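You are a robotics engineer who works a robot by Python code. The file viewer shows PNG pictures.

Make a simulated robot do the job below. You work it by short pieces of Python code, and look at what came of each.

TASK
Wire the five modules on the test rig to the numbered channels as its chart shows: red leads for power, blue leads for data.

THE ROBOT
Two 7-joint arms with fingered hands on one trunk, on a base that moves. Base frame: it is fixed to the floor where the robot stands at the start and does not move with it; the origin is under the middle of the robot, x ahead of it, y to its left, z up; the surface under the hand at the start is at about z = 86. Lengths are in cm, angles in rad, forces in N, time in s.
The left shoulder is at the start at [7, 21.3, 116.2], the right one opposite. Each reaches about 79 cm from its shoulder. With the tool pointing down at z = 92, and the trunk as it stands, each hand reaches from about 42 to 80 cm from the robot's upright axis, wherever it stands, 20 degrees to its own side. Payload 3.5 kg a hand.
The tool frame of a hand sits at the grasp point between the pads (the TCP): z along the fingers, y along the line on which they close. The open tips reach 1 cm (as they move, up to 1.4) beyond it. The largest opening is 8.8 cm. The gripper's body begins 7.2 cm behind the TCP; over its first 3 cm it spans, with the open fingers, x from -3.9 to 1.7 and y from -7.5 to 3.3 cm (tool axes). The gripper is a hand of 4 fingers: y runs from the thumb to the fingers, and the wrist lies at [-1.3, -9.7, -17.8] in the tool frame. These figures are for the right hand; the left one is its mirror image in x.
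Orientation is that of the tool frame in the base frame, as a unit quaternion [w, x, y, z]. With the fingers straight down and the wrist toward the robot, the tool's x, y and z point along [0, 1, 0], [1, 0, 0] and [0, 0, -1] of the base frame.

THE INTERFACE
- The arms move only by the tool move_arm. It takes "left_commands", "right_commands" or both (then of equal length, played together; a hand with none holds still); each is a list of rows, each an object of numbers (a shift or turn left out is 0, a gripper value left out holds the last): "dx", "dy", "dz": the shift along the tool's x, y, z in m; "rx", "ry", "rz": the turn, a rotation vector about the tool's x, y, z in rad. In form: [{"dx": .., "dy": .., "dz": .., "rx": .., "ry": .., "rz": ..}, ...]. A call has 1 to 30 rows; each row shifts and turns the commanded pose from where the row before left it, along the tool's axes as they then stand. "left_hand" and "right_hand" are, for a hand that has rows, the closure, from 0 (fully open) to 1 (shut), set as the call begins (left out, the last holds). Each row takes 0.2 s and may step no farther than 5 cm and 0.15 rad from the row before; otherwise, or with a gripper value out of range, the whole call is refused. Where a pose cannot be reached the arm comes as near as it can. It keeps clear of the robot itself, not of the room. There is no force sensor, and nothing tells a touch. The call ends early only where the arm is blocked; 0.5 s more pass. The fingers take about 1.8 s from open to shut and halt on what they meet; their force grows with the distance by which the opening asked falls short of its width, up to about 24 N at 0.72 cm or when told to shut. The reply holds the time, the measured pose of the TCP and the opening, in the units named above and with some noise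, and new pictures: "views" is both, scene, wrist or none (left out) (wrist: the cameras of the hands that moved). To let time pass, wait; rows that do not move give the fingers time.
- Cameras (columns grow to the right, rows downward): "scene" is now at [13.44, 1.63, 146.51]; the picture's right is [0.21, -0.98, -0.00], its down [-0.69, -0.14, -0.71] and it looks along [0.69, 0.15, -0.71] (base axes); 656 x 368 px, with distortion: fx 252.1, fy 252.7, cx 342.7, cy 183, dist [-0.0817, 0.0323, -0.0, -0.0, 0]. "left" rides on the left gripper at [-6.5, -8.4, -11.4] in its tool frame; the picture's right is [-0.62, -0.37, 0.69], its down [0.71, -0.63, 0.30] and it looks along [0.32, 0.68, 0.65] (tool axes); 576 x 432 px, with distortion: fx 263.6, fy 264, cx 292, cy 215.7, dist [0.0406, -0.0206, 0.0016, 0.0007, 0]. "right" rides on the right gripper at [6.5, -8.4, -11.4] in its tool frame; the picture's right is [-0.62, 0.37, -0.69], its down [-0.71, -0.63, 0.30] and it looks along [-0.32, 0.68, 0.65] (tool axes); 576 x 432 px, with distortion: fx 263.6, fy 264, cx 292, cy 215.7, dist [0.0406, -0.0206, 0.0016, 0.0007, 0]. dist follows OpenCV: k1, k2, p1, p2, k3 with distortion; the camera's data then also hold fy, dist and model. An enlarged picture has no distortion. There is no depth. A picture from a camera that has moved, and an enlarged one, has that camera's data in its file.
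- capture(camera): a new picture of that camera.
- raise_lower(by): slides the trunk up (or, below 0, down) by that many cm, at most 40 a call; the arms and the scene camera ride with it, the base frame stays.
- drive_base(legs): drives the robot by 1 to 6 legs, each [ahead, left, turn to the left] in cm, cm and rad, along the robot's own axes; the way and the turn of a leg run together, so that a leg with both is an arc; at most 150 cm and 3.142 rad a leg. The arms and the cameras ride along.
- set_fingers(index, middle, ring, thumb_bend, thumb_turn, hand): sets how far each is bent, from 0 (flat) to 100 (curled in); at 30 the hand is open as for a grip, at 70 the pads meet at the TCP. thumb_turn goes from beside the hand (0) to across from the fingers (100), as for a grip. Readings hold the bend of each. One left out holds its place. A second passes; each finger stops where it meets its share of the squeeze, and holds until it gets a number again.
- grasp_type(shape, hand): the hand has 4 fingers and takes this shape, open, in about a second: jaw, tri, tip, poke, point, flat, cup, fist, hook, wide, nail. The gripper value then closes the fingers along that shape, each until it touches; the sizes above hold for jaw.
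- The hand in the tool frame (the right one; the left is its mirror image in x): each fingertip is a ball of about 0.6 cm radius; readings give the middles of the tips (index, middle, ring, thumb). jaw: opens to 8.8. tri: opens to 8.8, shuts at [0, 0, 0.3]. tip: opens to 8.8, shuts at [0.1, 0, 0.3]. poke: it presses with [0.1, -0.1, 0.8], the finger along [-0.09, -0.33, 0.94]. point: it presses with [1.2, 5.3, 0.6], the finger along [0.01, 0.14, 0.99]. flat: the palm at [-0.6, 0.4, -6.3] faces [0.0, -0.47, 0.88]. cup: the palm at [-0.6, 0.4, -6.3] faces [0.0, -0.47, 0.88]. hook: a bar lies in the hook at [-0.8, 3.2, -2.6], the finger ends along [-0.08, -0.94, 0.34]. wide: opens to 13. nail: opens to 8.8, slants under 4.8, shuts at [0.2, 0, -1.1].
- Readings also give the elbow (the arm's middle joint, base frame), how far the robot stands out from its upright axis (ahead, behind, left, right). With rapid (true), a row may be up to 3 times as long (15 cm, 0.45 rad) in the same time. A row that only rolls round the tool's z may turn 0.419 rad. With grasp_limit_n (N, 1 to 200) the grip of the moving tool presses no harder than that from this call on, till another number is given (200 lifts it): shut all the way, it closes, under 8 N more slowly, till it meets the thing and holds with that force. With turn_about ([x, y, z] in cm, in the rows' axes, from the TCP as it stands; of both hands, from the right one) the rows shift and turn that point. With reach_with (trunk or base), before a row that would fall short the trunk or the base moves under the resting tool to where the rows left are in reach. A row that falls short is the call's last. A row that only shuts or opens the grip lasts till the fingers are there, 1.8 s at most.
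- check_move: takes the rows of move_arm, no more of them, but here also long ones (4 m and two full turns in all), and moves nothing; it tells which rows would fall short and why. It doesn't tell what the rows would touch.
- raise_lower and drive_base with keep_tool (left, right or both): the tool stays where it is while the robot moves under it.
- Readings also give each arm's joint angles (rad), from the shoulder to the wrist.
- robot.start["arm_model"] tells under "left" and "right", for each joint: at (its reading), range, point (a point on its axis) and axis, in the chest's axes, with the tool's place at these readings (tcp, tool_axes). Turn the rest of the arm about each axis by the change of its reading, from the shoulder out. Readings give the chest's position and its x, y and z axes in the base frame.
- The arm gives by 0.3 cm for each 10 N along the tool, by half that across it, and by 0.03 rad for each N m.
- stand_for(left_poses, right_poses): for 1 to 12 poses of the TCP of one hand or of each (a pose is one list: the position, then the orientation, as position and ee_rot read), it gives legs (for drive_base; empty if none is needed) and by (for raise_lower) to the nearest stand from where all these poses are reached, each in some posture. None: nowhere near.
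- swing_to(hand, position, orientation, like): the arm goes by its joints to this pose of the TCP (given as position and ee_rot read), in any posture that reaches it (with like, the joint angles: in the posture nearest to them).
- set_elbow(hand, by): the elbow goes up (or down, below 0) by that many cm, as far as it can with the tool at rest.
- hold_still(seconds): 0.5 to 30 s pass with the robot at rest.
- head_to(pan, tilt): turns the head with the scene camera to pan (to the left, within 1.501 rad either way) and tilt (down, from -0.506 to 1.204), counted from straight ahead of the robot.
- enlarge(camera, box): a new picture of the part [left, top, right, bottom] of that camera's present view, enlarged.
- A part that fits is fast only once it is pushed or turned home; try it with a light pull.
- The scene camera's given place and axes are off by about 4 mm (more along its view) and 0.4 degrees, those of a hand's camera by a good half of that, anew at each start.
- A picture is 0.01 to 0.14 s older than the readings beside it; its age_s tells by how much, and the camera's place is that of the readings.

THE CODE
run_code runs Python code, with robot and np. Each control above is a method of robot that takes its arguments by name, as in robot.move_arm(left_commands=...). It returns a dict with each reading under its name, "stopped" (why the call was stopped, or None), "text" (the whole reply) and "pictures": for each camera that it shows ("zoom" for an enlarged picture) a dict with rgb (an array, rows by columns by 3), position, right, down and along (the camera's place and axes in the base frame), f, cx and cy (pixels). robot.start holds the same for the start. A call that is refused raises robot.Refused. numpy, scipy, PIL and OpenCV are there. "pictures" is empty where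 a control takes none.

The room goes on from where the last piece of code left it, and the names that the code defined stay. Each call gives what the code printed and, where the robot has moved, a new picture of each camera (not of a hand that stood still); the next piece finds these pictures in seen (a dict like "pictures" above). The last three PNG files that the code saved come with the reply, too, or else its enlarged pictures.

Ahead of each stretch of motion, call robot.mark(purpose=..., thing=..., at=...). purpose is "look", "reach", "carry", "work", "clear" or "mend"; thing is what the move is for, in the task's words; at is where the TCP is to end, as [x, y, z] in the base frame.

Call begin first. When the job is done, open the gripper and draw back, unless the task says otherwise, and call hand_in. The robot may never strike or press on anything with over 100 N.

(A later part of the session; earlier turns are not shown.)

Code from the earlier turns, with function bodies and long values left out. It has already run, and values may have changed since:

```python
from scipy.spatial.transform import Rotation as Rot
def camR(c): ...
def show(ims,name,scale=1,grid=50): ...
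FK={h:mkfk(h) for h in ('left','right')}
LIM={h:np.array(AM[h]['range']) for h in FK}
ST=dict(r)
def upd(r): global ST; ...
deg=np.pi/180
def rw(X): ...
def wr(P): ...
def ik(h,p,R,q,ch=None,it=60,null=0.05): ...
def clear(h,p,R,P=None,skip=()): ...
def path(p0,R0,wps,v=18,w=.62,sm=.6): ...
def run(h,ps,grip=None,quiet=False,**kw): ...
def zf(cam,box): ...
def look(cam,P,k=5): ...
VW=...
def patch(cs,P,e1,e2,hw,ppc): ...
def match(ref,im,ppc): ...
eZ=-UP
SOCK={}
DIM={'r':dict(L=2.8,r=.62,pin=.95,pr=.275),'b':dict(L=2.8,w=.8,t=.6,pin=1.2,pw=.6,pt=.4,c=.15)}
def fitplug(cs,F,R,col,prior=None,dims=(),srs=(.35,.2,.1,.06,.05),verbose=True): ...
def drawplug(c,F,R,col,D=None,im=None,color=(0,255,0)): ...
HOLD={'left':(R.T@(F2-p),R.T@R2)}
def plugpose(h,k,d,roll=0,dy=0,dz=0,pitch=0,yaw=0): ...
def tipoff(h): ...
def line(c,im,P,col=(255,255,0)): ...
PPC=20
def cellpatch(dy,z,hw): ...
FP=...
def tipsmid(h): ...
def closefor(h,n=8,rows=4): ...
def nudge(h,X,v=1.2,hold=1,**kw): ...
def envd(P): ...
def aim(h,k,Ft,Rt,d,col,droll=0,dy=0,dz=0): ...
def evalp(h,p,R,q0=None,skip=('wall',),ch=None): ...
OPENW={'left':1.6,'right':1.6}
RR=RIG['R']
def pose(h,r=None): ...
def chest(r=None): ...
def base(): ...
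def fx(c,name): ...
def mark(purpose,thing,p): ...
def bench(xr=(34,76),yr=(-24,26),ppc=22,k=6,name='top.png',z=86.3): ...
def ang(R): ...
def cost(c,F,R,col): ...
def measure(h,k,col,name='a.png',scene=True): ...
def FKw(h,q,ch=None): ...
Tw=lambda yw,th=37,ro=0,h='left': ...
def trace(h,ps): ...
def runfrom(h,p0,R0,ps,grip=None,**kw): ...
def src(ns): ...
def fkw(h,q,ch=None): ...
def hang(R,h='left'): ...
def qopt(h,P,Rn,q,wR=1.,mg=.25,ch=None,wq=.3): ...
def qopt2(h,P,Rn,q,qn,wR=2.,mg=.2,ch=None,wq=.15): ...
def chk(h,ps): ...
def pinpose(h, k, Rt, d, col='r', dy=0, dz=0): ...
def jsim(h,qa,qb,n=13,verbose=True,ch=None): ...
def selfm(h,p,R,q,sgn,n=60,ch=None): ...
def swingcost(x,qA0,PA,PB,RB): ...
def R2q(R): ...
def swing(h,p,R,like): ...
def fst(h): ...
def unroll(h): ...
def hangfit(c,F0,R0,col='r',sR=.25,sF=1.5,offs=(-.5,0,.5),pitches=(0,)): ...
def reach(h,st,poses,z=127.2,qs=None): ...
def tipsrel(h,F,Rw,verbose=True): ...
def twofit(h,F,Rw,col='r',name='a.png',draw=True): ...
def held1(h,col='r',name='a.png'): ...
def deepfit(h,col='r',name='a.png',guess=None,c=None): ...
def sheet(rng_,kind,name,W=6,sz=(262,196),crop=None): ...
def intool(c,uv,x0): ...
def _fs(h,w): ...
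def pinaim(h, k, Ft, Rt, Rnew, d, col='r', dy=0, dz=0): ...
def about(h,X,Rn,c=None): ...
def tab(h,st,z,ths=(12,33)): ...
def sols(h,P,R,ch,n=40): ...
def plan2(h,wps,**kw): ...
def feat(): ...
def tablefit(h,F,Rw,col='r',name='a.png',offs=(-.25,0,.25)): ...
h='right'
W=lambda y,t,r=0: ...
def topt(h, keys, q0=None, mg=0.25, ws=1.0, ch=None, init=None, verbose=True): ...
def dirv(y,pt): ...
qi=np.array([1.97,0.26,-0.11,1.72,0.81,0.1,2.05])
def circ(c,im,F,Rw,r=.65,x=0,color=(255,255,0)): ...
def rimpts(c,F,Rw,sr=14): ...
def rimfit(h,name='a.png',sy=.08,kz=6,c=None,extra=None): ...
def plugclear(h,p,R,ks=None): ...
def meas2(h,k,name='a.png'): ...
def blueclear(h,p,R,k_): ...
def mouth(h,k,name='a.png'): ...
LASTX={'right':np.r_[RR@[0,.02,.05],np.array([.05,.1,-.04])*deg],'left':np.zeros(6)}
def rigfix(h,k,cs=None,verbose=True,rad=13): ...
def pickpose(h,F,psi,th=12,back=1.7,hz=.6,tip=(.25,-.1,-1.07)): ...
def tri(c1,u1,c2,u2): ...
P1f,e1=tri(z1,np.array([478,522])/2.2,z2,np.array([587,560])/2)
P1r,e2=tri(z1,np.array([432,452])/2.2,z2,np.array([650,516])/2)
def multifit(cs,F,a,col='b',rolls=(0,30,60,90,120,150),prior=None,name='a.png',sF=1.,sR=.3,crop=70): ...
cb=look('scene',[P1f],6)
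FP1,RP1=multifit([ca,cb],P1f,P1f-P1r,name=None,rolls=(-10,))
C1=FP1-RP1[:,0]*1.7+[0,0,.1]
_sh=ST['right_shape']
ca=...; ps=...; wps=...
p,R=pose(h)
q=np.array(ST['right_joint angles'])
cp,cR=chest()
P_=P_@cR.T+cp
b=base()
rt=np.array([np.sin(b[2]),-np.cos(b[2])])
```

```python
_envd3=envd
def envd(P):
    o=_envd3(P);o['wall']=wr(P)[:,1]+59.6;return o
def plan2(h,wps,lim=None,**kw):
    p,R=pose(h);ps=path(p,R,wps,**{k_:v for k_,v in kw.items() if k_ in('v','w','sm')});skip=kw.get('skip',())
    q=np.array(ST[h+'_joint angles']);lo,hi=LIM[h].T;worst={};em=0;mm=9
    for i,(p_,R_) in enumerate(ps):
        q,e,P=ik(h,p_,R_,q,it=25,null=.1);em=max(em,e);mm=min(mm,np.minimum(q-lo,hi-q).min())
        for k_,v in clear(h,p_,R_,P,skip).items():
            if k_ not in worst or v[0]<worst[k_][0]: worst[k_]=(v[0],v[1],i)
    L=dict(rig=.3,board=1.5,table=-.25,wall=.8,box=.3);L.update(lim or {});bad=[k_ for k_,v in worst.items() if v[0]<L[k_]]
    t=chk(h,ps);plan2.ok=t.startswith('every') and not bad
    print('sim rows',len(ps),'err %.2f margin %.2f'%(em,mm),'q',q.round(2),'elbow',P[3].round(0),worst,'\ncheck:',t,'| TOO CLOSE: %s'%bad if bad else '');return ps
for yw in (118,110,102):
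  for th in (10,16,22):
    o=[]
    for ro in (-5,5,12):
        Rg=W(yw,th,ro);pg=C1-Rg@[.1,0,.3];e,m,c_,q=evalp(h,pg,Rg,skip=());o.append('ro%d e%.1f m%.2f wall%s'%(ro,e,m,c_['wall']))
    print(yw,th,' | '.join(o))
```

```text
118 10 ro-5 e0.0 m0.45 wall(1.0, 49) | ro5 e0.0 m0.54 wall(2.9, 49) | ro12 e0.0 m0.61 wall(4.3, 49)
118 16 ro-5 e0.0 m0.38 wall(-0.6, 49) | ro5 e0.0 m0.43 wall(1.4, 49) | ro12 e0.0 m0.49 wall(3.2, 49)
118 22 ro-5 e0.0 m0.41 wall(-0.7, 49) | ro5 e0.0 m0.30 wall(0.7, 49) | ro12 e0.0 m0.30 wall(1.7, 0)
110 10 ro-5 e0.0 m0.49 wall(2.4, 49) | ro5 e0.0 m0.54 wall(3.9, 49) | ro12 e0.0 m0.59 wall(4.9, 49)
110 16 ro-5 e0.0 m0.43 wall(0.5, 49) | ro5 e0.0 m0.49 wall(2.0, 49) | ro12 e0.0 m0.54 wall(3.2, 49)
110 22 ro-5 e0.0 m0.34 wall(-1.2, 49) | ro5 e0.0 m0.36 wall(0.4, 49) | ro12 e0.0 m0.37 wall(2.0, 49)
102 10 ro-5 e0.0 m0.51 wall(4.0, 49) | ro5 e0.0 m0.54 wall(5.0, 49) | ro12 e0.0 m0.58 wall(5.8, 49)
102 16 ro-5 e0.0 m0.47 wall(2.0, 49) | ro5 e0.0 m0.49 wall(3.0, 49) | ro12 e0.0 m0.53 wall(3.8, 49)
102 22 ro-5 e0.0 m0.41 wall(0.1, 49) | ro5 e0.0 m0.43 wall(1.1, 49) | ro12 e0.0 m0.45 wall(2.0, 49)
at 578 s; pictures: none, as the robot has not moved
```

```python
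Rg=W(114,13,0);pg=C1-Rg@[.1,0,.3];p,R=pose(h)
ps=plan2(h,[(p+[0,0,-.8],W(112,16,2),4),(pg+[0,0,2.2],Rg,6)],lim=dict(wall=-.2));trace(h,ps)
if plan2.ok:
    mark('reach','blue lead for channel 3 data',ps[-1][0]);run(h,ps+[ps[-1]]);fst(h)
    ca=look(h,[FP1-RP1[:,0]],4);cb=look('scene',[FP1-RP1[:,0]],6);F_,R_=multifit([ca],FP1,RP1[:,0],rolls=(-30,-13,5),prior=lambda F,R:[(F[2]-87.2)/.3,R[2,0]/.1],sF=.5,sR=.1);tipsrel(h,F_,R_)
    show([drawplug(ca,F_,R_,'b'),drawplug(cb,F_,R_,'b')],'a.png',scale=1.3,grid=0)
```

```text
sim rows 8 err 0.00 margin 0.25 q [ 2.3   1.38 -1.09  0.94 -1.09 -0.27 -0.39] elbow [ 51. -36. 124.] {'rig': (12.6, 40, 1), 'board': (51.8, 54, 3), 'table': (3.8, 43, 7), 'wall': (-0.1, 49, 0), 'box': (34.6, 54, 6)} 
check: every row is in reach 
0.25/4 0.27/4 0.31/4 0.34/4 0.35/4 0.37/4 0.38/4 0.38/4
t 580.8 right [ 73.85 -39.01  89.71] err [ 0.11 -0.01  0.02] [-0.2 -0.  -0.2] open 2.9 q [ 2.51  1.37 -1.22  1.   -1.03 -0.3  -0.46] chest z 123.21
 open 2.9 tips [[0.04, 2.08, 0.34], [0.03, -2.26, 0.25]] dist 4.34 bend [56.0, 93.0, 95.0, 57.0, 100.0] t 580.8
  70 [ 73.02 -37.62  87.01] yaw 118 pitch -2 roll -9
  69 [ 73.02 -37.62  87.02] yaw 118 pitch -1 roll -9
  69 [ 73.02 -37.62  87.01] yaw 118 pitch -1 roll -9
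 tips vs plug [[-1.7, -2.17, 2.33], [-1.46, 2.16, 2.42]] mid [-1.58 -0.01  2.37]
at 581 s; pictures: scene, right, a.png
```

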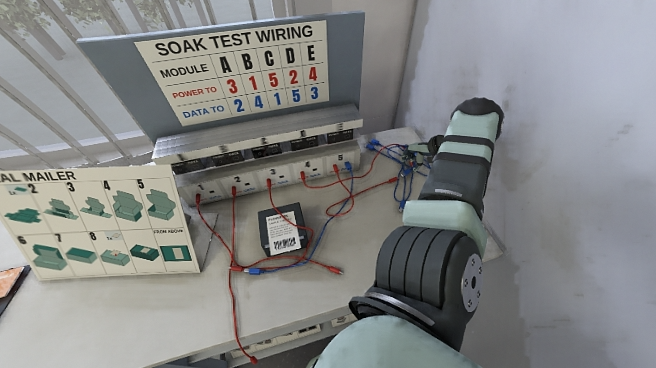

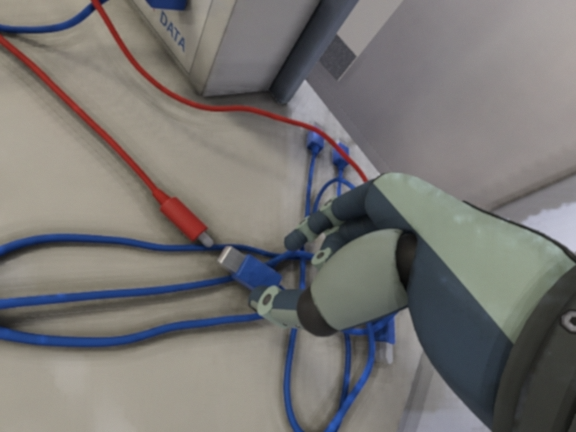

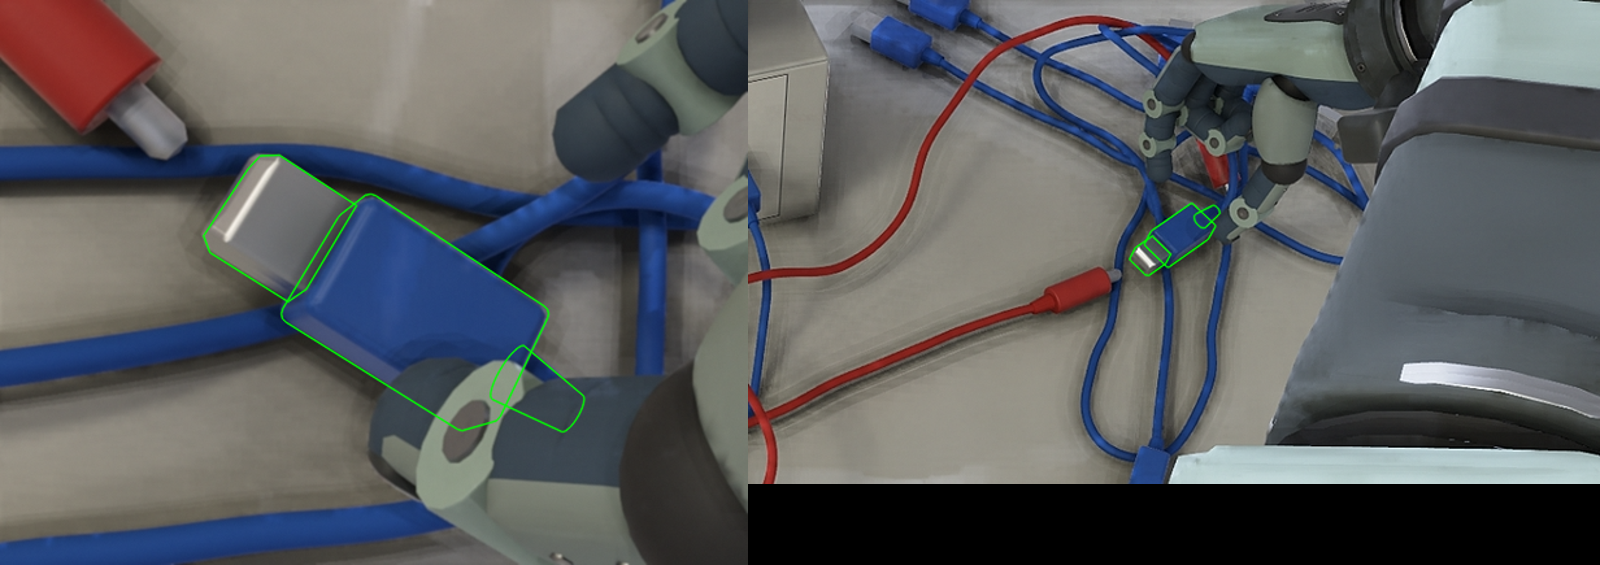

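```python
F_,R_=multifit([ca,cb],F_,R_[:,0],rolls=(-9,),sF=.5,sR=.1,name=None)
def tipgrasp(h,F,Rw,Rg,back=1.75,up=.12,lat=0):
    ft=np.array(ST[h+'_fingertips'])[[0,3]].mean(0);s=-1 if h=='left' else 1
    return F-Rw[:,0]*back+[0,0,up]+Rg[:,1]*lat-Rg@ft
Rg=W(116,12,-1);pg=tipgrasp(h,F_,R_,Rg,up=.15);OPENW[h]=2.4
ps=plan2(h,[(pg,Rg,3)])
if plan2.ok:
    mark('reach','blue lead for channel 3 data',pg);run(h,ps+[ps[-1]],grip=.715);fst(h)
    ca=look(h,[F_-R_[:,0]],4);F_,R_=multifit([ca],F_,R_[:,0],rolls=(-20,-9,5),prior=lambda F,R:[(F[2]-F_[2])/.15,R[2,0]/.1],sF=.5,sR=.1);tipsrel(h,F_,R_)
    show([drawplug(ca,F_,R_,'b')],'a.png',scale=1.3,grid=0)
```

```text
89 [ 73.11 -37.63  86.88] yaw 118 pitch -2 roll -7
sim rows 7 err 0.00 margin 0.42 q [ 2.26  1.45 -0.94  0.91 -1.   -0.33 -0.51] elbow [ 51. -37. 123.] {'rig': (14.3, 41, 0), 'board': (52.7, 54, 1), 'table': (1.4, 43, 6), 'wall': (0.9, 49, 5), 'box': (34.6, 54, 4)} 
check: every row is in reach 
t 582.8 right [ 74.14 -39.08  87.52] err [0.1  0.15 0.15] [-0.6  0.1  0.2] open 2.37 q [ 2.51  1.47 -1.12  0.92 -0.96 -0.37 -0.55] chest z 123.19
 open 2.37 tips [[0.01, 1.82, 0.33], [0.01, -1.81, 0.3]] dist 3.63 bend [59.0, 93.0, 95.0, 59.0, 100.0] t 582.8
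  86 [ 73.01 -37.4   87.11] yaw 117 pitch -3 roll -2
  85 [ 73.03 -37.41  87.09] yaw 117 pitch -2 roll -0
  85 [ 73.03 -37.41  87.09] yaw 117 pitch -2 roll -0
 tips vs plug [[-1.98, -2.07, -0.01], [-1.9, 1.55, 0.02]] mid [-1.94 -0.26  0.01]
at 584 s; pictures: scene, right, a.png
```

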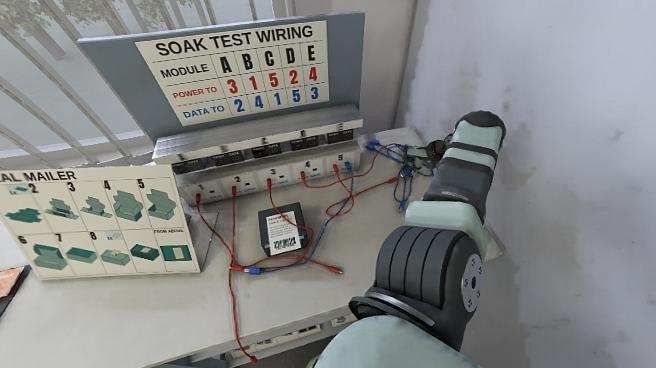

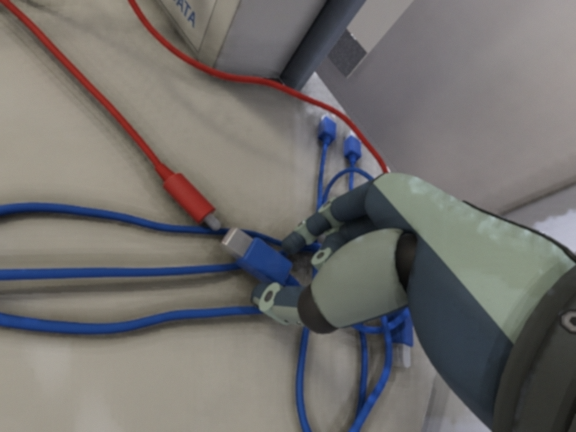

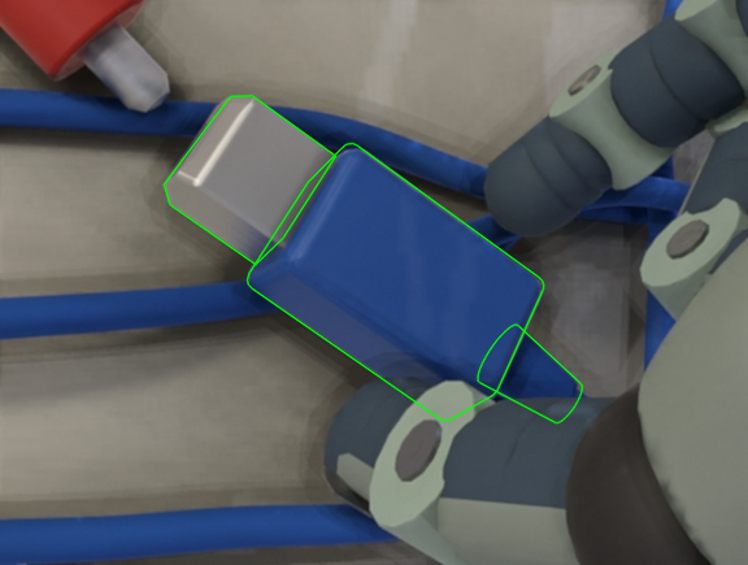

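```python
closefor(h,8,5);fst(h);OPENW[h]=1.4
p,R=pose(h);HOLD[h]=(R.T@(F_-p),R.T@R_);held1(h,'b')
```

```text
t 587.9 open 0.52 [ 0.13  1.2   0.41 -0.01 -1.17  0.33]
 open 0.52 tips [[0.13, 1.2, 0.41], [-0.01, -1.17, 0.33]] dist 2.38 bend [62.0, 99.0, 100.0, 67.0, 100.0] t 587.9
 score [0.58 0.34]
 in tool [2.09 0.07 0.67] was [ 1.95 -0.42  0.99] tilt 4.0 yaw -0.7 roll 4.4 open 0.52 tipdist 2.38 score [0.76 0.08] edges 101
  [[-1.99, -1.09, 0.21], [-2.1, 1.28, 0.09]]
at 588 s; pictures: scene, right, a.png
```

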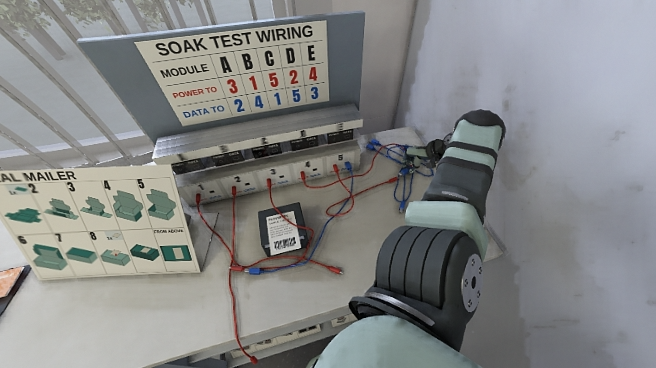

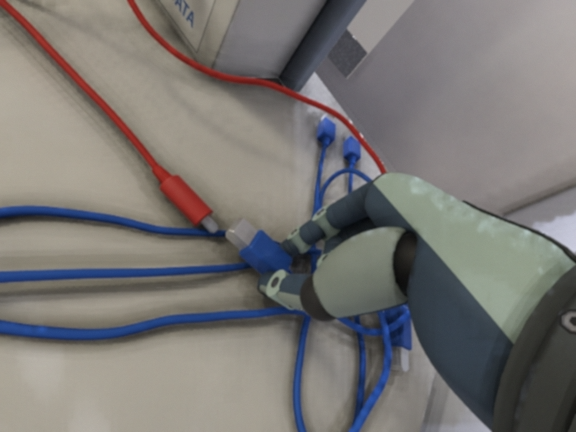

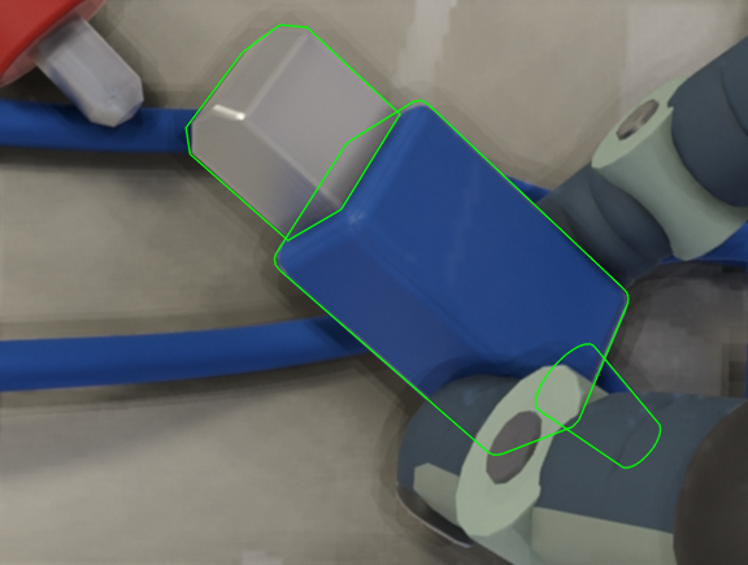

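```python
p,R=pose(h)
wps=[(p+[-1.2,2.6,2.5],W(114,13),7),((70,-30,97),W(88,28),11),((70,-23,106),W(40,48),11),((68,-15,106),W(15,48),10)]
ps=plan2(h,wps,w=.6);trace(h,ps)
if plan2.ok:
    mark('carry','blue lead for channel 3 data: draw it out of the pile',ps[-1][0]);run(h,ps,grasp_limit_n=10);fst(h)
    held1(h,'b');cs=bench((50,98),(-58,-12),ppc=24,name='top.png')
```

```text
sim rows 22 err 0.01 margin 0.04 q [ 2.32 -0.18 -0.42  2.43  0.55  0.37  2.42] elbow [ 41.   2. 141.] {'rig': (7.7, 40, 14), 'board': (30.4, 49, 21), 'table': (1.8, 43, 0), 'wall': (1.2, 49, 0), 'box': (17.1, 43, 21)} 
check: every row is in reach 
0.50/4 0.47/4 0.43/4 0.39/4 0.36/4 0.33/4 0.31/4 0.30/4 0.29/4 0.30/4 0.31/4 0.32/4 0.35/3 0.26/3 0.19/3 0.13/3 0.07/3 0.04/3 0.04/3 0.06/3 0.08/3 0.09/3
t 592.8 right [ 67.87 -15.02 105.6 ] err [-0.13 -0.02 -0.4 ] [-0.3 -0.2  0.1] open 0.4 q [ 2.22 -0.33 -0.58  2.44  0.34  0.38  2.46] chest z 123.23
 open 0.4 tips [[0.23, 1.06, 0.49], [-0.1, -1.22, 0.32]] dist 2.31 bend [63.0, 100.0, 100.0, 68.0, 100.0] t 592.8
 score [0.67 0.34]
 in tool [ 2.55 -0.2   0.28] was [2.09 0.07 0.67] tilt -2.3 yaw -8.3 roll 3.1 open 0.4 tipdist 2.31 score [0.74 0.01] edges 111
  [[-2.48, -0.92, -0.07], [-2.47, 1.39, -0.01]]
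at 593 s; pictures: scene, right, a.png, top.png
```

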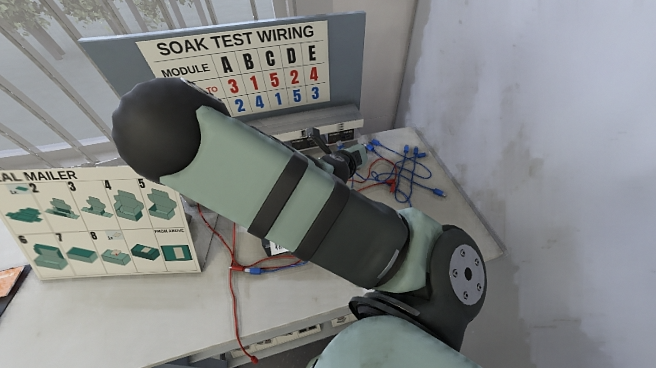

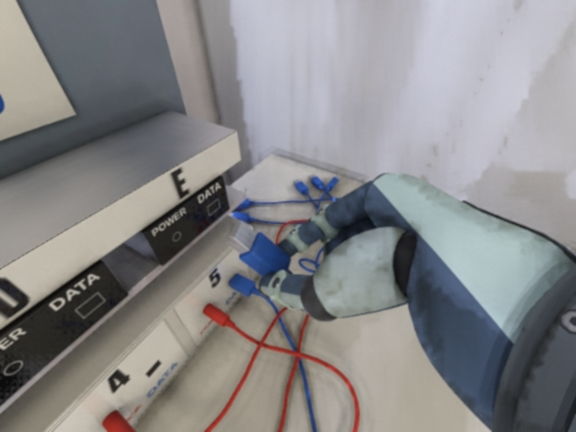

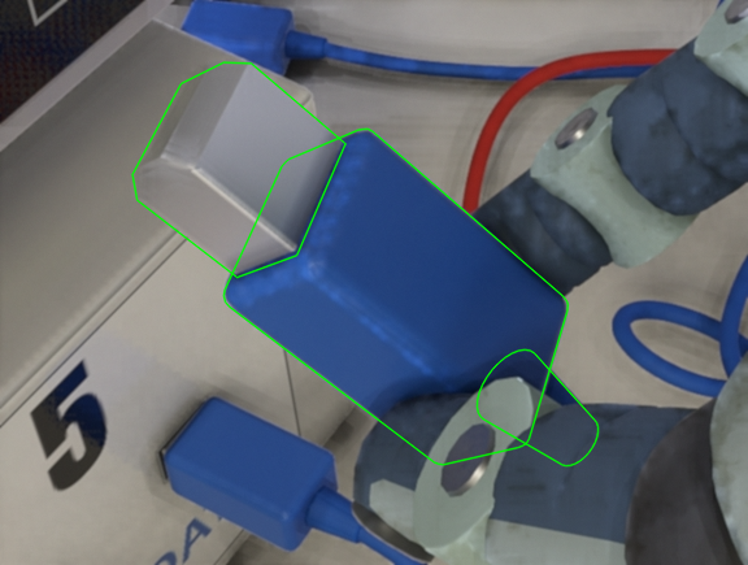

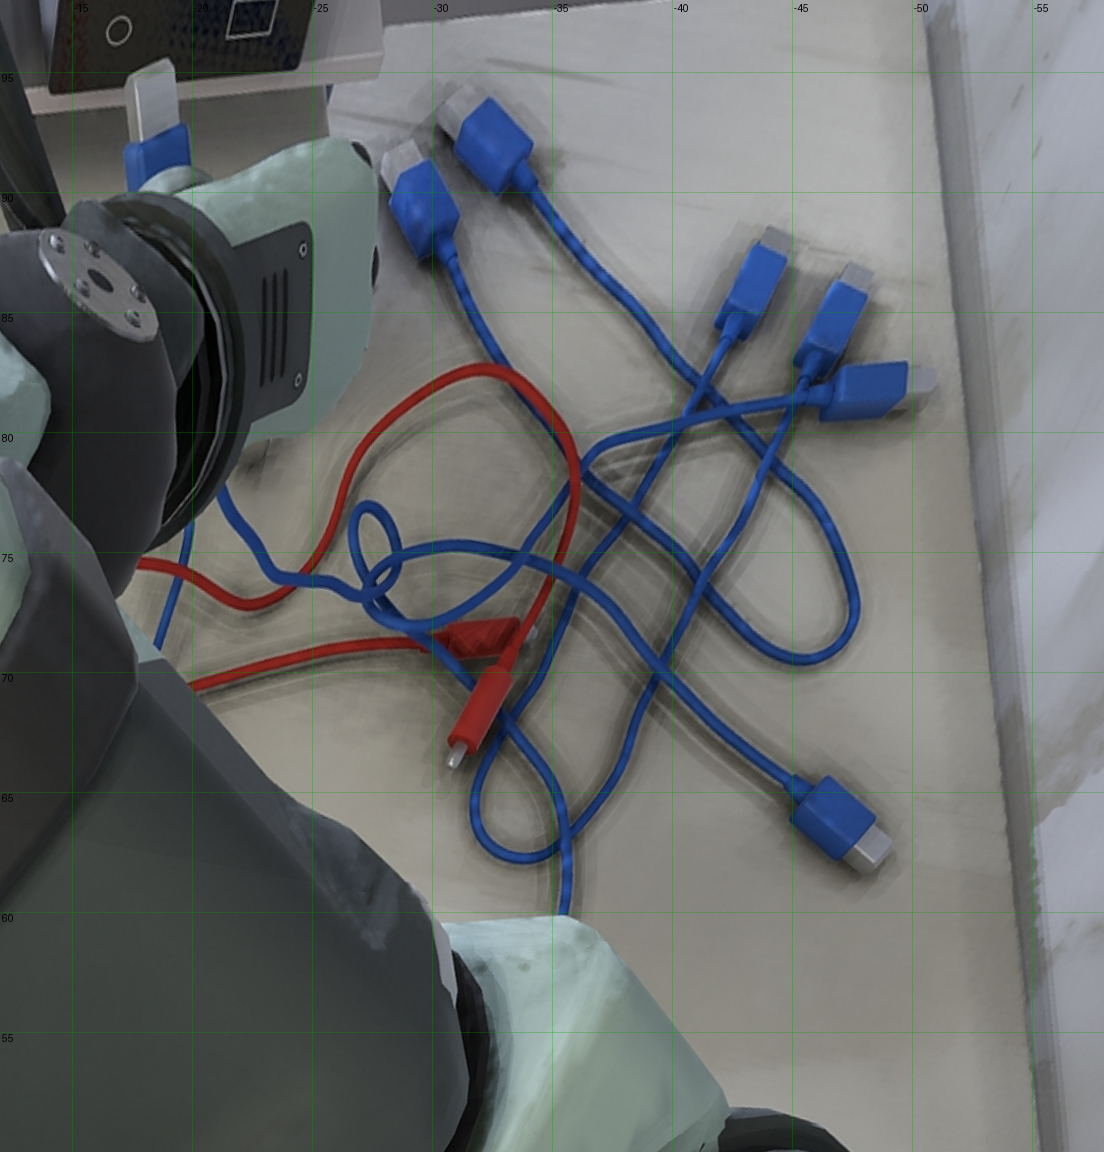

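```python
k='ED';f,Q=HOLD[h]
for pt in (0,5,10,15):
    pp,Rt=plugpose(h,k,0,pitch=pt*deg);e,m,c_,q=evalp(h,pp,Rt,q0=qi);print(pt,hang(Rt,h),'e%.1f m%.2f'%(e,m),c_,q.round(2))
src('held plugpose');print(Q.round(2))
```

```text
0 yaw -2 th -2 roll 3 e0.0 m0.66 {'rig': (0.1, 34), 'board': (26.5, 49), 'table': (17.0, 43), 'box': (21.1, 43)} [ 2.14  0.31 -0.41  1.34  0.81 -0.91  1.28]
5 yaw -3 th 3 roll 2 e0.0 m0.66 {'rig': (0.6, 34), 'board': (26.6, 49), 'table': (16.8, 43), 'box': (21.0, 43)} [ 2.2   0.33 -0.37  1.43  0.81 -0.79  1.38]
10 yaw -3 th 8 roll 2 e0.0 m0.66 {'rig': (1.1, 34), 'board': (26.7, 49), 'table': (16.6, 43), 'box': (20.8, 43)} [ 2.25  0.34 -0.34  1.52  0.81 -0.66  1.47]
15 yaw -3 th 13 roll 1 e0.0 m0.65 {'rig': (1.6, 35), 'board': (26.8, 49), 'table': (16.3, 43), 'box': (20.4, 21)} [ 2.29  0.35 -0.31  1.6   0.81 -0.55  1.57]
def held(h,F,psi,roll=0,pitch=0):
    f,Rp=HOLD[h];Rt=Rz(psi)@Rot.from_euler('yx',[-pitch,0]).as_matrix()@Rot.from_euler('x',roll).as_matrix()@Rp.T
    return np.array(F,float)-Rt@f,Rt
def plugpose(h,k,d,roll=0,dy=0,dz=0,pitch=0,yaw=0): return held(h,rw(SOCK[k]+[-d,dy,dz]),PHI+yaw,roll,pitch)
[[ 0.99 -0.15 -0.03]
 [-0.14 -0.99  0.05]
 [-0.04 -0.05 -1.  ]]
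at 593 s; pictures: none, as the robot has not moved
```

```python
pre,Rt=plugpose(h,k,2.4,pitch=3*deg);p,R=pose(h)
ps=plan2(h,[(pre+RR@[-1.5,0,.3],Rt,7),(pre,Rt,3.5)],w=.55)
if plan2.ok:
    mark('carry','blue lead to module E data',pre);run(h,ps+[ps[-1]],grasp_limit_n=7);fst(h)
    held1(h,'b');Ft,Rm=measure(h,k,'b',scene=False)
```

```text
sim rows 14 err 0.00 margin 0.09 q [ 2.22  0.21 -0.52  1.57  0.55 -0.82  1.53] elbow [ 50.  -5. 139.] {'rig': (2.7, 34, 13), 'board': (27.4, 49, 12), 'table': (16.8, 43, 12), 'wall': (32.4, 41, 10), 'box': (16.8, 43, 0)} 
check: every row is in reach 
t 596.3 right [ 73.28 -18.45 102.91] err [0.01 0.05 0.08] [ 0.   0.1 -0.2] open 0.48 q [ 2.19  0.12 -0.67  1.61  0.3  -0.84  1.67] chest z 123.1
 open 0.48 tips [[-0.01, 1.1, 0.38], [-0.26, -1.16, 0.32]] dist 2.27 bend [63.0, 100.0, 100.0, 67.0, 100.0] t 596.3
 score [0.65 0.34]
 in tool [ 2.76 -0.34  0.46] was [ 2.55 -0.2   0.28] tilt 1.8 yaw -6.7 roll 2.6 open 0.48 tipdist 2.27 score [0.62 0.28] edges 66
  [[-2.92, -1.1, 0.04], [-2.9, 1.17, -0.01]]
few matches 0
 (face match failed, last correction used)
 in tool [ 2.69 -0.36  0.41] was [ 2.76 -0.34  0.46] tilt 0.3 yaw -7.5 roll 2.9 open 0.48 tipdist 2.27 score [0.64 0.26] edges 72
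 hand front [-2.25  0.25  0.03] tip [-0.95  0.23  0.04] yaw -0.8 pitch 0.5 roll 0.2 tips [[-2.87, -1.09, 0.07], [-2.82, 1.18, 0.01]]
at 597 s; pictures: scene, right, a.png
```

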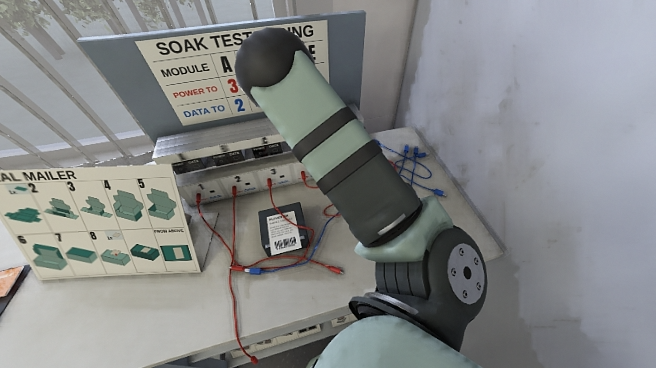

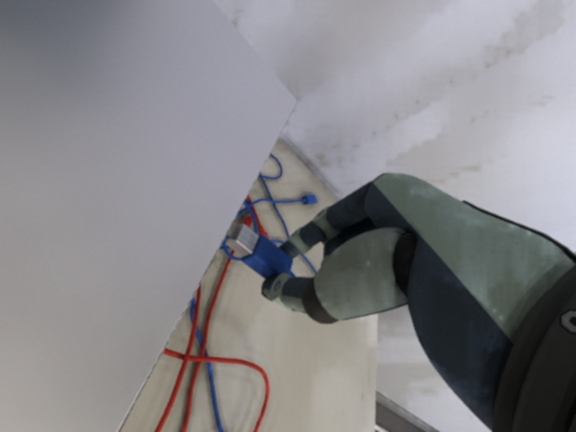

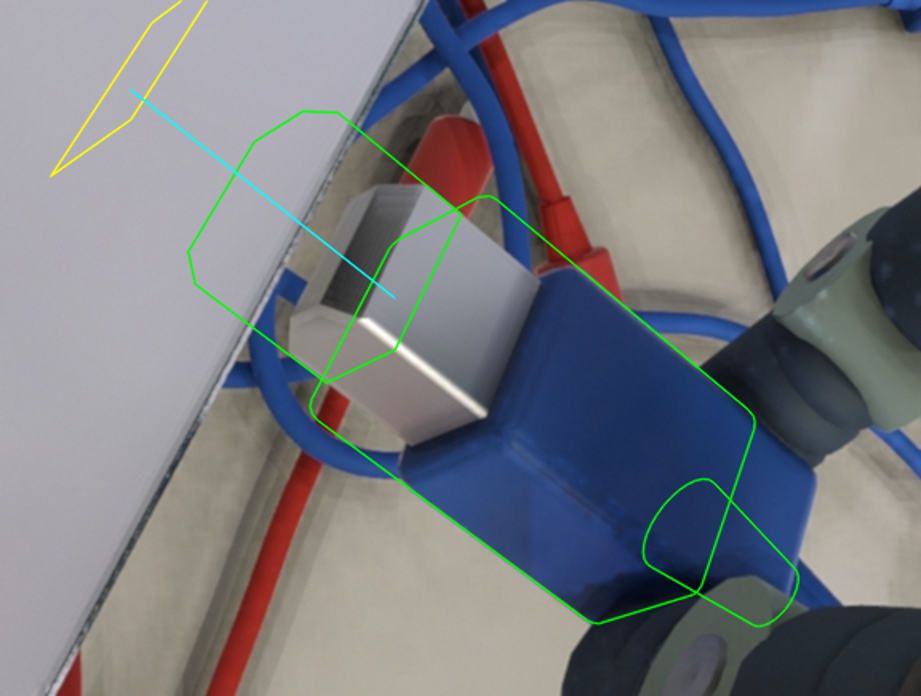

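```python
def refit(h,col='b',dxs=(-.9,-.45,0,.45),tilts=(0,),name='a.png',kz=5):
    p,R=pose(h);f,Q=HOLD[h];c=look(h,[tipsmid(h)+R@Q[:,0]*1.2],kz);ft=(np.array(ST[h+'_fingertips'])[[0,3]])@R.T+p;mid=ft.mean(0);yv=(ft[0]-ft[1])/np.linalg.norm(ft[0]-ft[1]);o=[]
    def pr(F,Rw):
        x=F+Rw[:,0]*((mid-F)@Rw[:,0]);return np.r_[(x-mid)@yv/.1,Rw[:,0]@yv/.15]
    for tl in tilts:
      for dx in dxs:
        dR=Rot.from_rotvec(R[:,1]*tl*deg).as_matrix();F0=mid+dR@(p+R@(f+Q[:,0]*dx)-mid)
        F,Rw,_=fitplug([c],F0,dR@R@Q,col,prior=pr,srs=(.4,.25,.15,.08,.05,.04),verbose=False);o.append((cost(c,F,Rw,col),F,Rw))
    o.sort(key=lambda t:-t[0]);_,F,Rw=o[0];HOLD[h]=(R.T@(F-p),R.T@Rw)
    if col=='r': unroll(h)
    f,Q=HOLD[h];s=-1 if h=='left' else 1
    print(' refit',[round(t[0]) for t in o[:4]],f.round(2),'tilt %.1f yaw %.1f'%(np.arctan2(Q[2,0],s*Q[0,0])/deg,np.arcsin(Q[1,0])/deg),ang(Rw),tipoff(h))
    if name: show([drawplug(c,F,Rw,col)],name,scale=1.4,grid=0)
    return F,Rw
F,Rw=refit(h);print(wr(F)-SOCK[k],FP,LASTX[h][:3]@RR)
c=zf(h,[170,20,400,192]);im=c['rgb'].copy();line(c,im,rw(np.array([[0,-20,22],[0,-29.3,22],[6,-29.3,22.]])));show([im],'b.png',scale=1.5)
```

```text
refit [117, 117, 70, 62] [ 1.9  -0.27  0.36] tilt -2.2 yaw -8.8 yaw 0.7 pitch 3.0 roll 4.2 [[-2.1, -1.05, 0.19], [-2.0, 1.21, -0.03]]
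[-3.016  0.217 -0.014] [(2.1, 5, 0.7), (-2.1, 5, 1.0), (3.0, 2.2, 0.7), (1.2, 2.2, 0.7), (-1.1, 2.2, 0.8), (-3.1, 2.2, 0.8), (5, 9.5, 0.45), (-5, 9.5, 0.45), (5, 0.65, 0.45), (-5, 0.65, 0.45), (2.1, 16.5, 0.7), (-2.1, 16.5, 0.95), (3, 18.2, 0.55), (1.2, 18.2, 0.55), (-1.3, 18.2, 0.6), (-2.9, 18.2, 0.6)] [-0.005  0.068  0.063]
at 597 s; pictures: a.png, b.png
```

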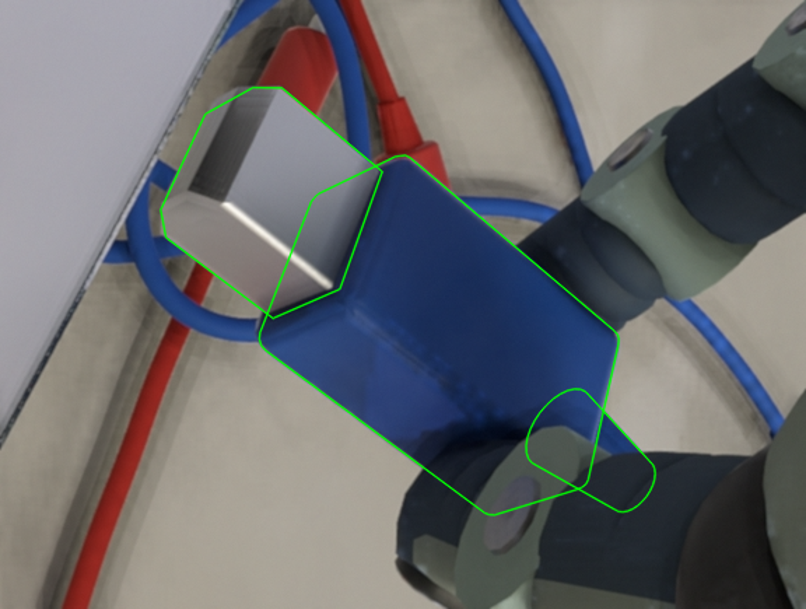

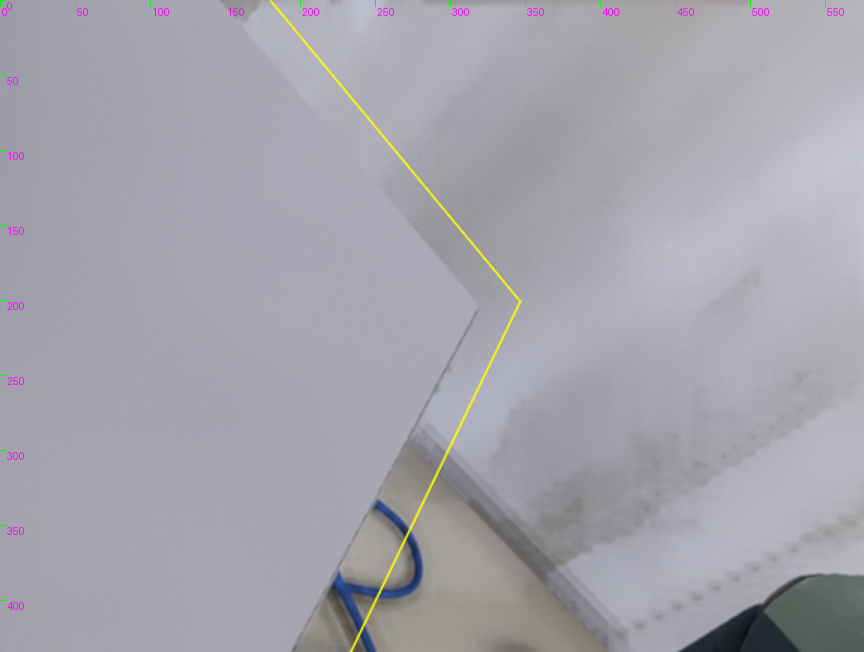

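```python
print(type(VW),len(VW))
for i,v in enumerate(VW if isinstance(VW,list) else VW.items()):
    try: print(i,v[0] if not isinstance(v[0],(list,dict)) else type(v[0]),len(v[1]),fx(v[1][0],'scene')['position'].round(1))
    except Exception as e: print(i,type(v),e)
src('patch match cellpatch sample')
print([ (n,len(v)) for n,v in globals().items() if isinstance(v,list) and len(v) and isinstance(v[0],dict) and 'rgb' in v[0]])
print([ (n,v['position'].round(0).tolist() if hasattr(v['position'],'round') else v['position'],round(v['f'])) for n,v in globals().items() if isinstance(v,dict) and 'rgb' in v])
```

```text
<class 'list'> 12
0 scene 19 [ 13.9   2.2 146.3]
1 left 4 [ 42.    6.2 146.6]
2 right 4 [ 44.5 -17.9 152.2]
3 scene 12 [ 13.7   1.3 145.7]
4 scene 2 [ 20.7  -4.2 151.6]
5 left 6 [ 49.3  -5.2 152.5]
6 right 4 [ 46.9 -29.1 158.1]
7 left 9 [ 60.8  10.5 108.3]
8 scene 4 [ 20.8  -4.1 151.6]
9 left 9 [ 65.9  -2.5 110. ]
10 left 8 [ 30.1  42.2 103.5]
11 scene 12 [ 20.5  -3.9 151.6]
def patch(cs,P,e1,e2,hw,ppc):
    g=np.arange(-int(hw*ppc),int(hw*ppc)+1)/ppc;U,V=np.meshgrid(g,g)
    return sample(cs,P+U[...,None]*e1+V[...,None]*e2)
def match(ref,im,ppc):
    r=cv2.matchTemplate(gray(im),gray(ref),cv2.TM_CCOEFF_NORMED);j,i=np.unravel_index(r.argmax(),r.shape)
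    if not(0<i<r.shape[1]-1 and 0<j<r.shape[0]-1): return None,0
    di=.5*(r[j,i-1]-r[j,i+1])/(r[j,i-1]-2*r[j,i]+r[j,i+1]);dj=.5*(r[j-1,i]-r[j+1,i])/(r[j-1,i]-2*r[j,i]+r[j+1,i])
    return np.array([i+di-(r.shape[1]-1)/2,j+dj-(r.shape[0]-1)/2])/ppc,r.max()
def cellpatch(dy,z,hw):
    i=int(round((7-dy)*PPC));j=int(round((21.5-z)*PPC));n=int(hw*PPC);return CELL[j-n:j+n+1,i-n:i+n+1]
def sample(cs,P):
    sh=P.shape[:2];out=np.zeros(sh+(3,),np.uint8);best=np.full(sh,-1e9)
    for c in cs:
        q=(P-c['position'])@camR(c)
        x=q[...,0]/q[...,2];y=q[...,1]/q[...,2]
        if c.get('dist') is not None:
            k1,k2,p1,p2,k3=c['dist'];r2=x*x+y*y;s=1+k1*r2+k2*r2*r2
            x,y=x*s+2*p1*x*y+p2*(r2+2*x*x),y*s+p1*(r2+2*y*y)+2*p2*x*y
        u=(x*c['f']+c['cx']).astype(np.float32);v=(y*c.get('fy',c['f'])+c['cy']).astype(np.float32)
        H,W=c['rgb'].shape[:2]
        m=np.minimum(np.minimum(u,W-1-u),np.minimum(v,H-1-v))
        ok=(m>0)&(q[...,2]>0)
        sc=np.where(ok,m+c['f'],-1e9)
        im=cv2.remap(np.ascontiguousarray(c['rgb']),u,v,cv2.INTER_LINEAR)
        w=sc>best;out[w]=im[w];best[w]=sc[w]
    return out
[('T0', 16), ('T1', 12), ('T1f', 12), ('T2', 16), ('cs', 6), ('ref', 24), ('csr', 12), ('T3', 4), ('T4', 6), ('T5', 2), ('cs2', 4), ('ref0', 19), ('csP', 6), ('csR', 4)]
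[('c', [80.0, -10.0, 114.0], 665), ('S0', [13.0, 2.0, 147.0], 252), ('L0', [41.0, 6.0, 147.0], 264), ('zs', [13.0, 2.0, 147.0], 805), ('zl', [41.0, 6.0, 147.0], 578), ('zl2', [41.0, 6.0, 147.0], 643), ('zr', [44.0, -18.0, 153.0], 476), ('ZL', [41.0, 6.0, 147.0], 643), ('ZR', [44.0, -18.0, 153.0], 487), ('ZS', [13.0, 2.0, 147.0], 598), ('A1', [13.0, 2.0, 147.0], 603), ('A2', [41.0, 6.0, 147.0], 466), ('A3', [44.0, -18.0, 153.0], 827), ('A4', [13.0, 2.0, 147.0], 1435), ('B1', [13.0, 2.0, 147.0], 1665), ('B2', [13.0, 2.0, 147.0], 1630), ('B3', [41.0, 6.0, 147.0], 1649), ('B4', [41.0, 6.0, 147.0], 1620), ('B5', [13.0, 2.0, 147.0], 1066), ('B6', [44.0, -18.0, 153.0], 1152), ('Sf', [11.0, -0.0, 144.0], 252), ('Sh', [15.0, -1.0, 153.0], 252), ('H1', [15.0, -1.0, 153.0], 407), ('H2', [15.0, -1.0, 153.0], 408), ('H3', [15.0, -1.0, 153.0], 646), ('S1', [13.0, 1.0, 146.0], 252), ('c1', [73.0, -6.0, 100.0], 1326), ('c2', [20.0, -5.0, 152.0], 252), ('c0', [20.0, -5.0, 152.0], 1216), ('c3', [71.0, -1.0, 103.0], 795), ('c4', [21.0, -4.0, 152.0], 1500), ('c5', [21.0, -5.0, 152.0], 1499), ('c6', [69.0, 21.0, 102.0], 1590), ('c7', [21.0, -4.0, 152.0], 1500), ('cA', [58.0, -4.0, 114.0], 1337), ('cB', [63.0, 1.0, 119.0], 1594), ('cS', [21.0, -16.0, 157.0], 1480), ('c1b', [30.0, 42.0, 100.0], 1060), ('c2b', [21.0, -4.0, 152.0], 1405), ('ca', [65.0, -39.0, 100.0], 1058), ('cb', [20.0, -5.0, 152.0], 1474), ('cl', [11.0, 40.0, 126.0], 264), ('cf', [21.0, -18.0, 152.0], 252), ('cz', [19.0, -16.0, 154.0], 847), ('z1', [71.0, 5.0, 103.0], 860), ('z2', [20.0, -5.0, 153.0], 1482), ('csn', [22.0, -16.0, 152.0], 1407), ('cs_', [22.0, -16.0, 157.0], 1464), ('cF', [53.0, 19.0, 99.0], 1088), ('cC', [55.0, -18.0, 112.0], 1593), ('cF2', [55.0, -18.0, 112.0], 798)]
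at 597 s; pictures: none, as the robot has not moved
```

```python
e1=-RR[:,1];rowsA=[];rowsB=[]
for i,v in enumerate(VW):
    cs_=[fx(c,v[0]) for c in v[1]];C=wr(cs_[0]['position']);U=[];Lw=[]
    for y0 in (22,11,0,-11,-22):
        for dy,z,hw in FP:
            if z not in (5,16.5): continue
            X=np.array([0,y0+dy,z]);im=patch(cs_,rw(X),e1,eZ,hw+.6,PPC)
            if (im.sum(2)==0).mean()>.02: continue
            d,s=match(cellpatch(dy,z,hw),im,PPC)
            if s>.72: (U if z>10 else Lw).append(np.r_[d,(X-C)[1:]/(X-C)[0]])
    if len(U)>=2 and len(Lw)>=2:
        U=np.array(U);Lw=np.array(Lw);print(i,v[0],C.round(0),'n',len(U),len(Lw),'upper',np.median(U[:,:2],0).round(2),'lower',np.median(Lw[:,:2],0).round(2),'diff',(np.median(U[:,:2],0)-np.median(Lw[:,:2],0)).round(2),'slopes',U[:,2:].mean(0).round(2))
```

```text
0 scene [-62.   3.  60.] n 8 7 upper [0.02 0.02] lower [0.04 0.03] diff [-0.02 -0.02] slopes [-0.13 -0.7 ]
1 left [-34.   4.  60.] n 5 9 upper [-0.08 -0.1 ] lower [-0.07 -0.11] diff [-0.01  0.01] slopes [-0.51 -1.29]
2 right [-34. -20.  67.] n 4 5 upper [ 0.14 -0.42] lower [ 0.14 -0.56] diff [-0.    0.14] slopes [ 0.2  -1.48]
3 scene [-62.   2.  60.] n 8 7 upper [-0.01  0.03] lower [-0.01  0.03] diff [-0. -0.] slopes [-0.12 -0.69]
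4 scene [-56.  -4.  65.] n 8 9 upper [-0. -0.] lower [-0.01 -0.01] diff [0.   0.01] slopes [-0.02 -0.88]
5 left [-28.  -8.  66.] n 8 8 upper [0.04 0.14] lower [0.06 0.16] diff [-0.02 -0.02] slopes [ 0.1  -1.78]
6 right [-33. -32.  73.] n 3 3 upper [ 0.12 -0.12] lower [ 0.11 -0.16] diff [0.01 0.04] slopes [ 0.39 -1.72]
7 left [-15.   7.  22.] n 2 2 upper [ 0.05 -0.02] lower [ 0.   -0.03] diff [0.05 0.01] slopes [-1.97 -0.39]
8 scene [-56.  -4.  66.] n 7 7 upper [-0.    0.02] lower [-0.01  0.01] diff [0.01 0.01] slopes [-0.01 -0.88]
11 scene [-56.  -4.  66.] n 9 9 upper [ 0. -0.] lower [-0. -0.] diff [0.01 0.  ] slopes [ 0.03 -0.88]
at 597 s; pictures: none, as the robot has not moved
```

```python
def avgcam(h,n=8):
    cs_=[fx(robot.capture(camera=h)['pictures'][h],h) for _ in range(n)]
    return np.mean([c['position'] for c in cs_],0),Rot.from_matrix([camR(c) for c in cs_]).mean().as_matrix(),np.std([c['position'] for c in cs_],0)
print(avgcam(h)[2])
LASTX[h]=np.r_[RR@[-.03,.03,.02],np.array([.03,.1,-.02])*deg]
def blind(h,k,col,name='a.png',**kw):
    F,Rw=refit(h,col,name=name,**kw);x=LASTX[h];p,R=pose(h);C=p+R@[6.5*(1 if h=='right' else -1),-8.4,-11.4];Rx_=Rot.from_rotvec(x[3:]).as_matrix();Ft=C+x[:3]+Rx_@(F-C);Rt=Rx_@Rw
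    e=wr(Ft)-SOCK[k];print(' front',e.round(2),'tip',(e+(RR.T@Rt)[:,0]*DIM[col]['pin']).round(2),ang(Rt));return Ft,Rt
Ft,Rm=blind(h,k,'b',dxs=(0,),name=None)
pp,Rn=aim(h,k,Ft,Rm,1.75,'b');dR=Rot.from_rotvec(RR[:,1]*-1.5*deg).as_matrix();tp=rw(SOCK[k]+[-.45,0,0]);pp=tp+dR@(pp-tp);Rn=dR@Rn
ps=plan2(h,[(pp,Rn,2)])
if plan2.ok:
    mark('work','blue plug into module E data',pp);run(h,ps+[ps[-1]]);Ft,Rm=blind(h,k,'b',dxs=(-.2,0,.2))
```

```text
[0. 0. 0.]
 refit [116] [ 1.9  -0.27  0.37] tilt -2.3 yaw -8.8 yaw 0.8 pitch 3.0 roll 4.2 [[-2.1, -1.04, 0.2], [-1.99, 1.22, -0.02]]
 front [-3.07  0.25  0.01] tip [-1.77  0.27  0.07] yaw 0.7 pitch 2.9 roll 4.2
sim rows 7 err 0.00 margin 0.52 q [ 2.1   0.13 -0.65  1.48  0.4  -0.94  1.61] elbow [ 50.  -2. 136.] {'rig': (1.2, 34, 5), 'board': (26.3, 50, 5), 'table': (16.8, 43, 3), 'wall': (32.5, 41, 0), 'box': (19.9, 43, 0)} 
check: every row is in reach 
t 598.3 right [ 74.58 -18.7  102.88] err [-0.05 -0.19 -0.03] [ 0.  -0.6 -0.1] open 0.48 q [ 2.1   0.11 -0.69  1.49  0.32 -0.94  1.65] chest z 123.1
 refit [42, 42, 42] [ 2.27 -0.05  0.46] tilt 6.1 yaw -0.7 yaw -9.1 pitch -6.3 roll 9.9 [[-2.29, -1.12, 0.18], [-2.52, 1.05, -0.45]]
 front [-1.49 -0.47 -0.16] tip [-0.21 -0.67 -0.3 ] yaw -9.1 pitch -6.4 roll 10.0
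at 598 s; pictures: scene, right, a.png
```

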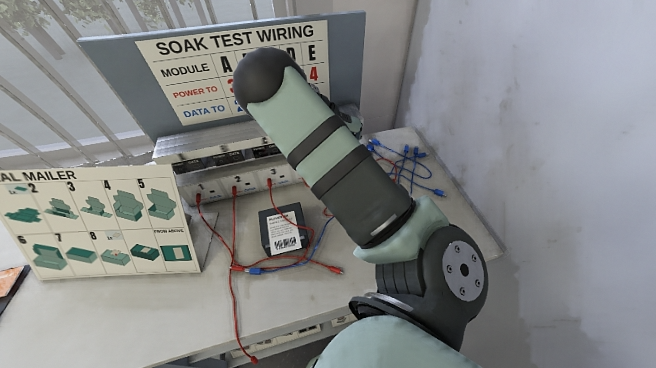

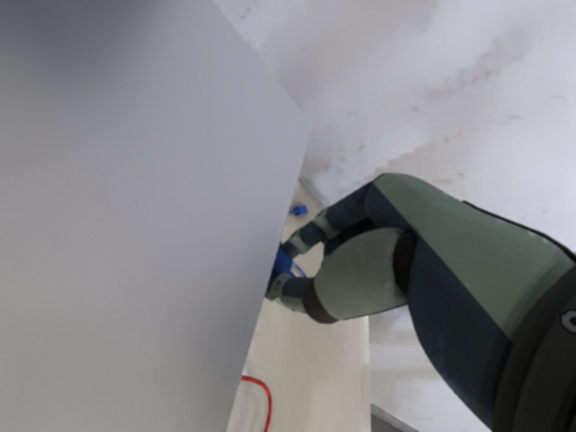

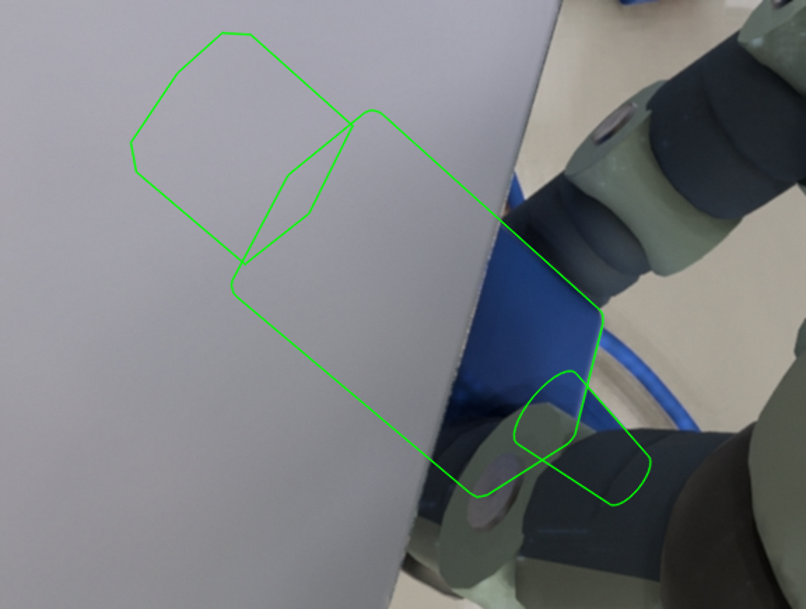

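```python
Rw0=dR@RR;HOLD[h]=(np.array([1.9,-.27,.37]),Rn.T@Rw0);f,Q=HOLD[h];print('tilt %.1f yaw %.1f'%(np.arctan2(Q[2,0],Q[0,0])/deg,np.arcsin(Q[1,0])/deg))
def where(h,k,col):
    p,R=pose(h);f,Q=HOLD[h];x=LASTX[h];C=p+R@[6.5*(1 if h=='right' else -1),-8.4,-11.4];Rx_=Rot.from_rotvec(x[3:]).as_matrix();Ft=C+x[:3]+Rx_@(p+R@f-C);Rt=Rx_@R@Q
    e=wr(Ft)-SOCK[k];t=e+(RR.T@Rt)[:,0]*DIM[col]['pin'];print(' front',e.round(2),'tip',t.round(2),ang(Rt));return t
t=where(h,k,'b')
nudge(h,[.2,-t[1],-t[2]],v=.8);t=where(h,k,'b')
```

```text
tilt -2.2 yaw -8.8
 front [-1.82 -0.18 -0.09] tip [-0.52 -0.18 -0.07] yaw -0.0 pitch 0.8 roll 0.1
t 599.2 right [ 74.89 -18.44 102.96] err [0.13 0.06 0.01] [0.  0.1 0. ] open 0.48 q [ 2.09  0.11 -0.69  1.48  0.32 -0.95  1.65] chest z 123.1
 front [-1.48  0.04 -0.01] tip [-0.18  0.04  0.01] yaw -0.0 pitch 0.9 roll 0.1
at 599 s; pictures: scene
```

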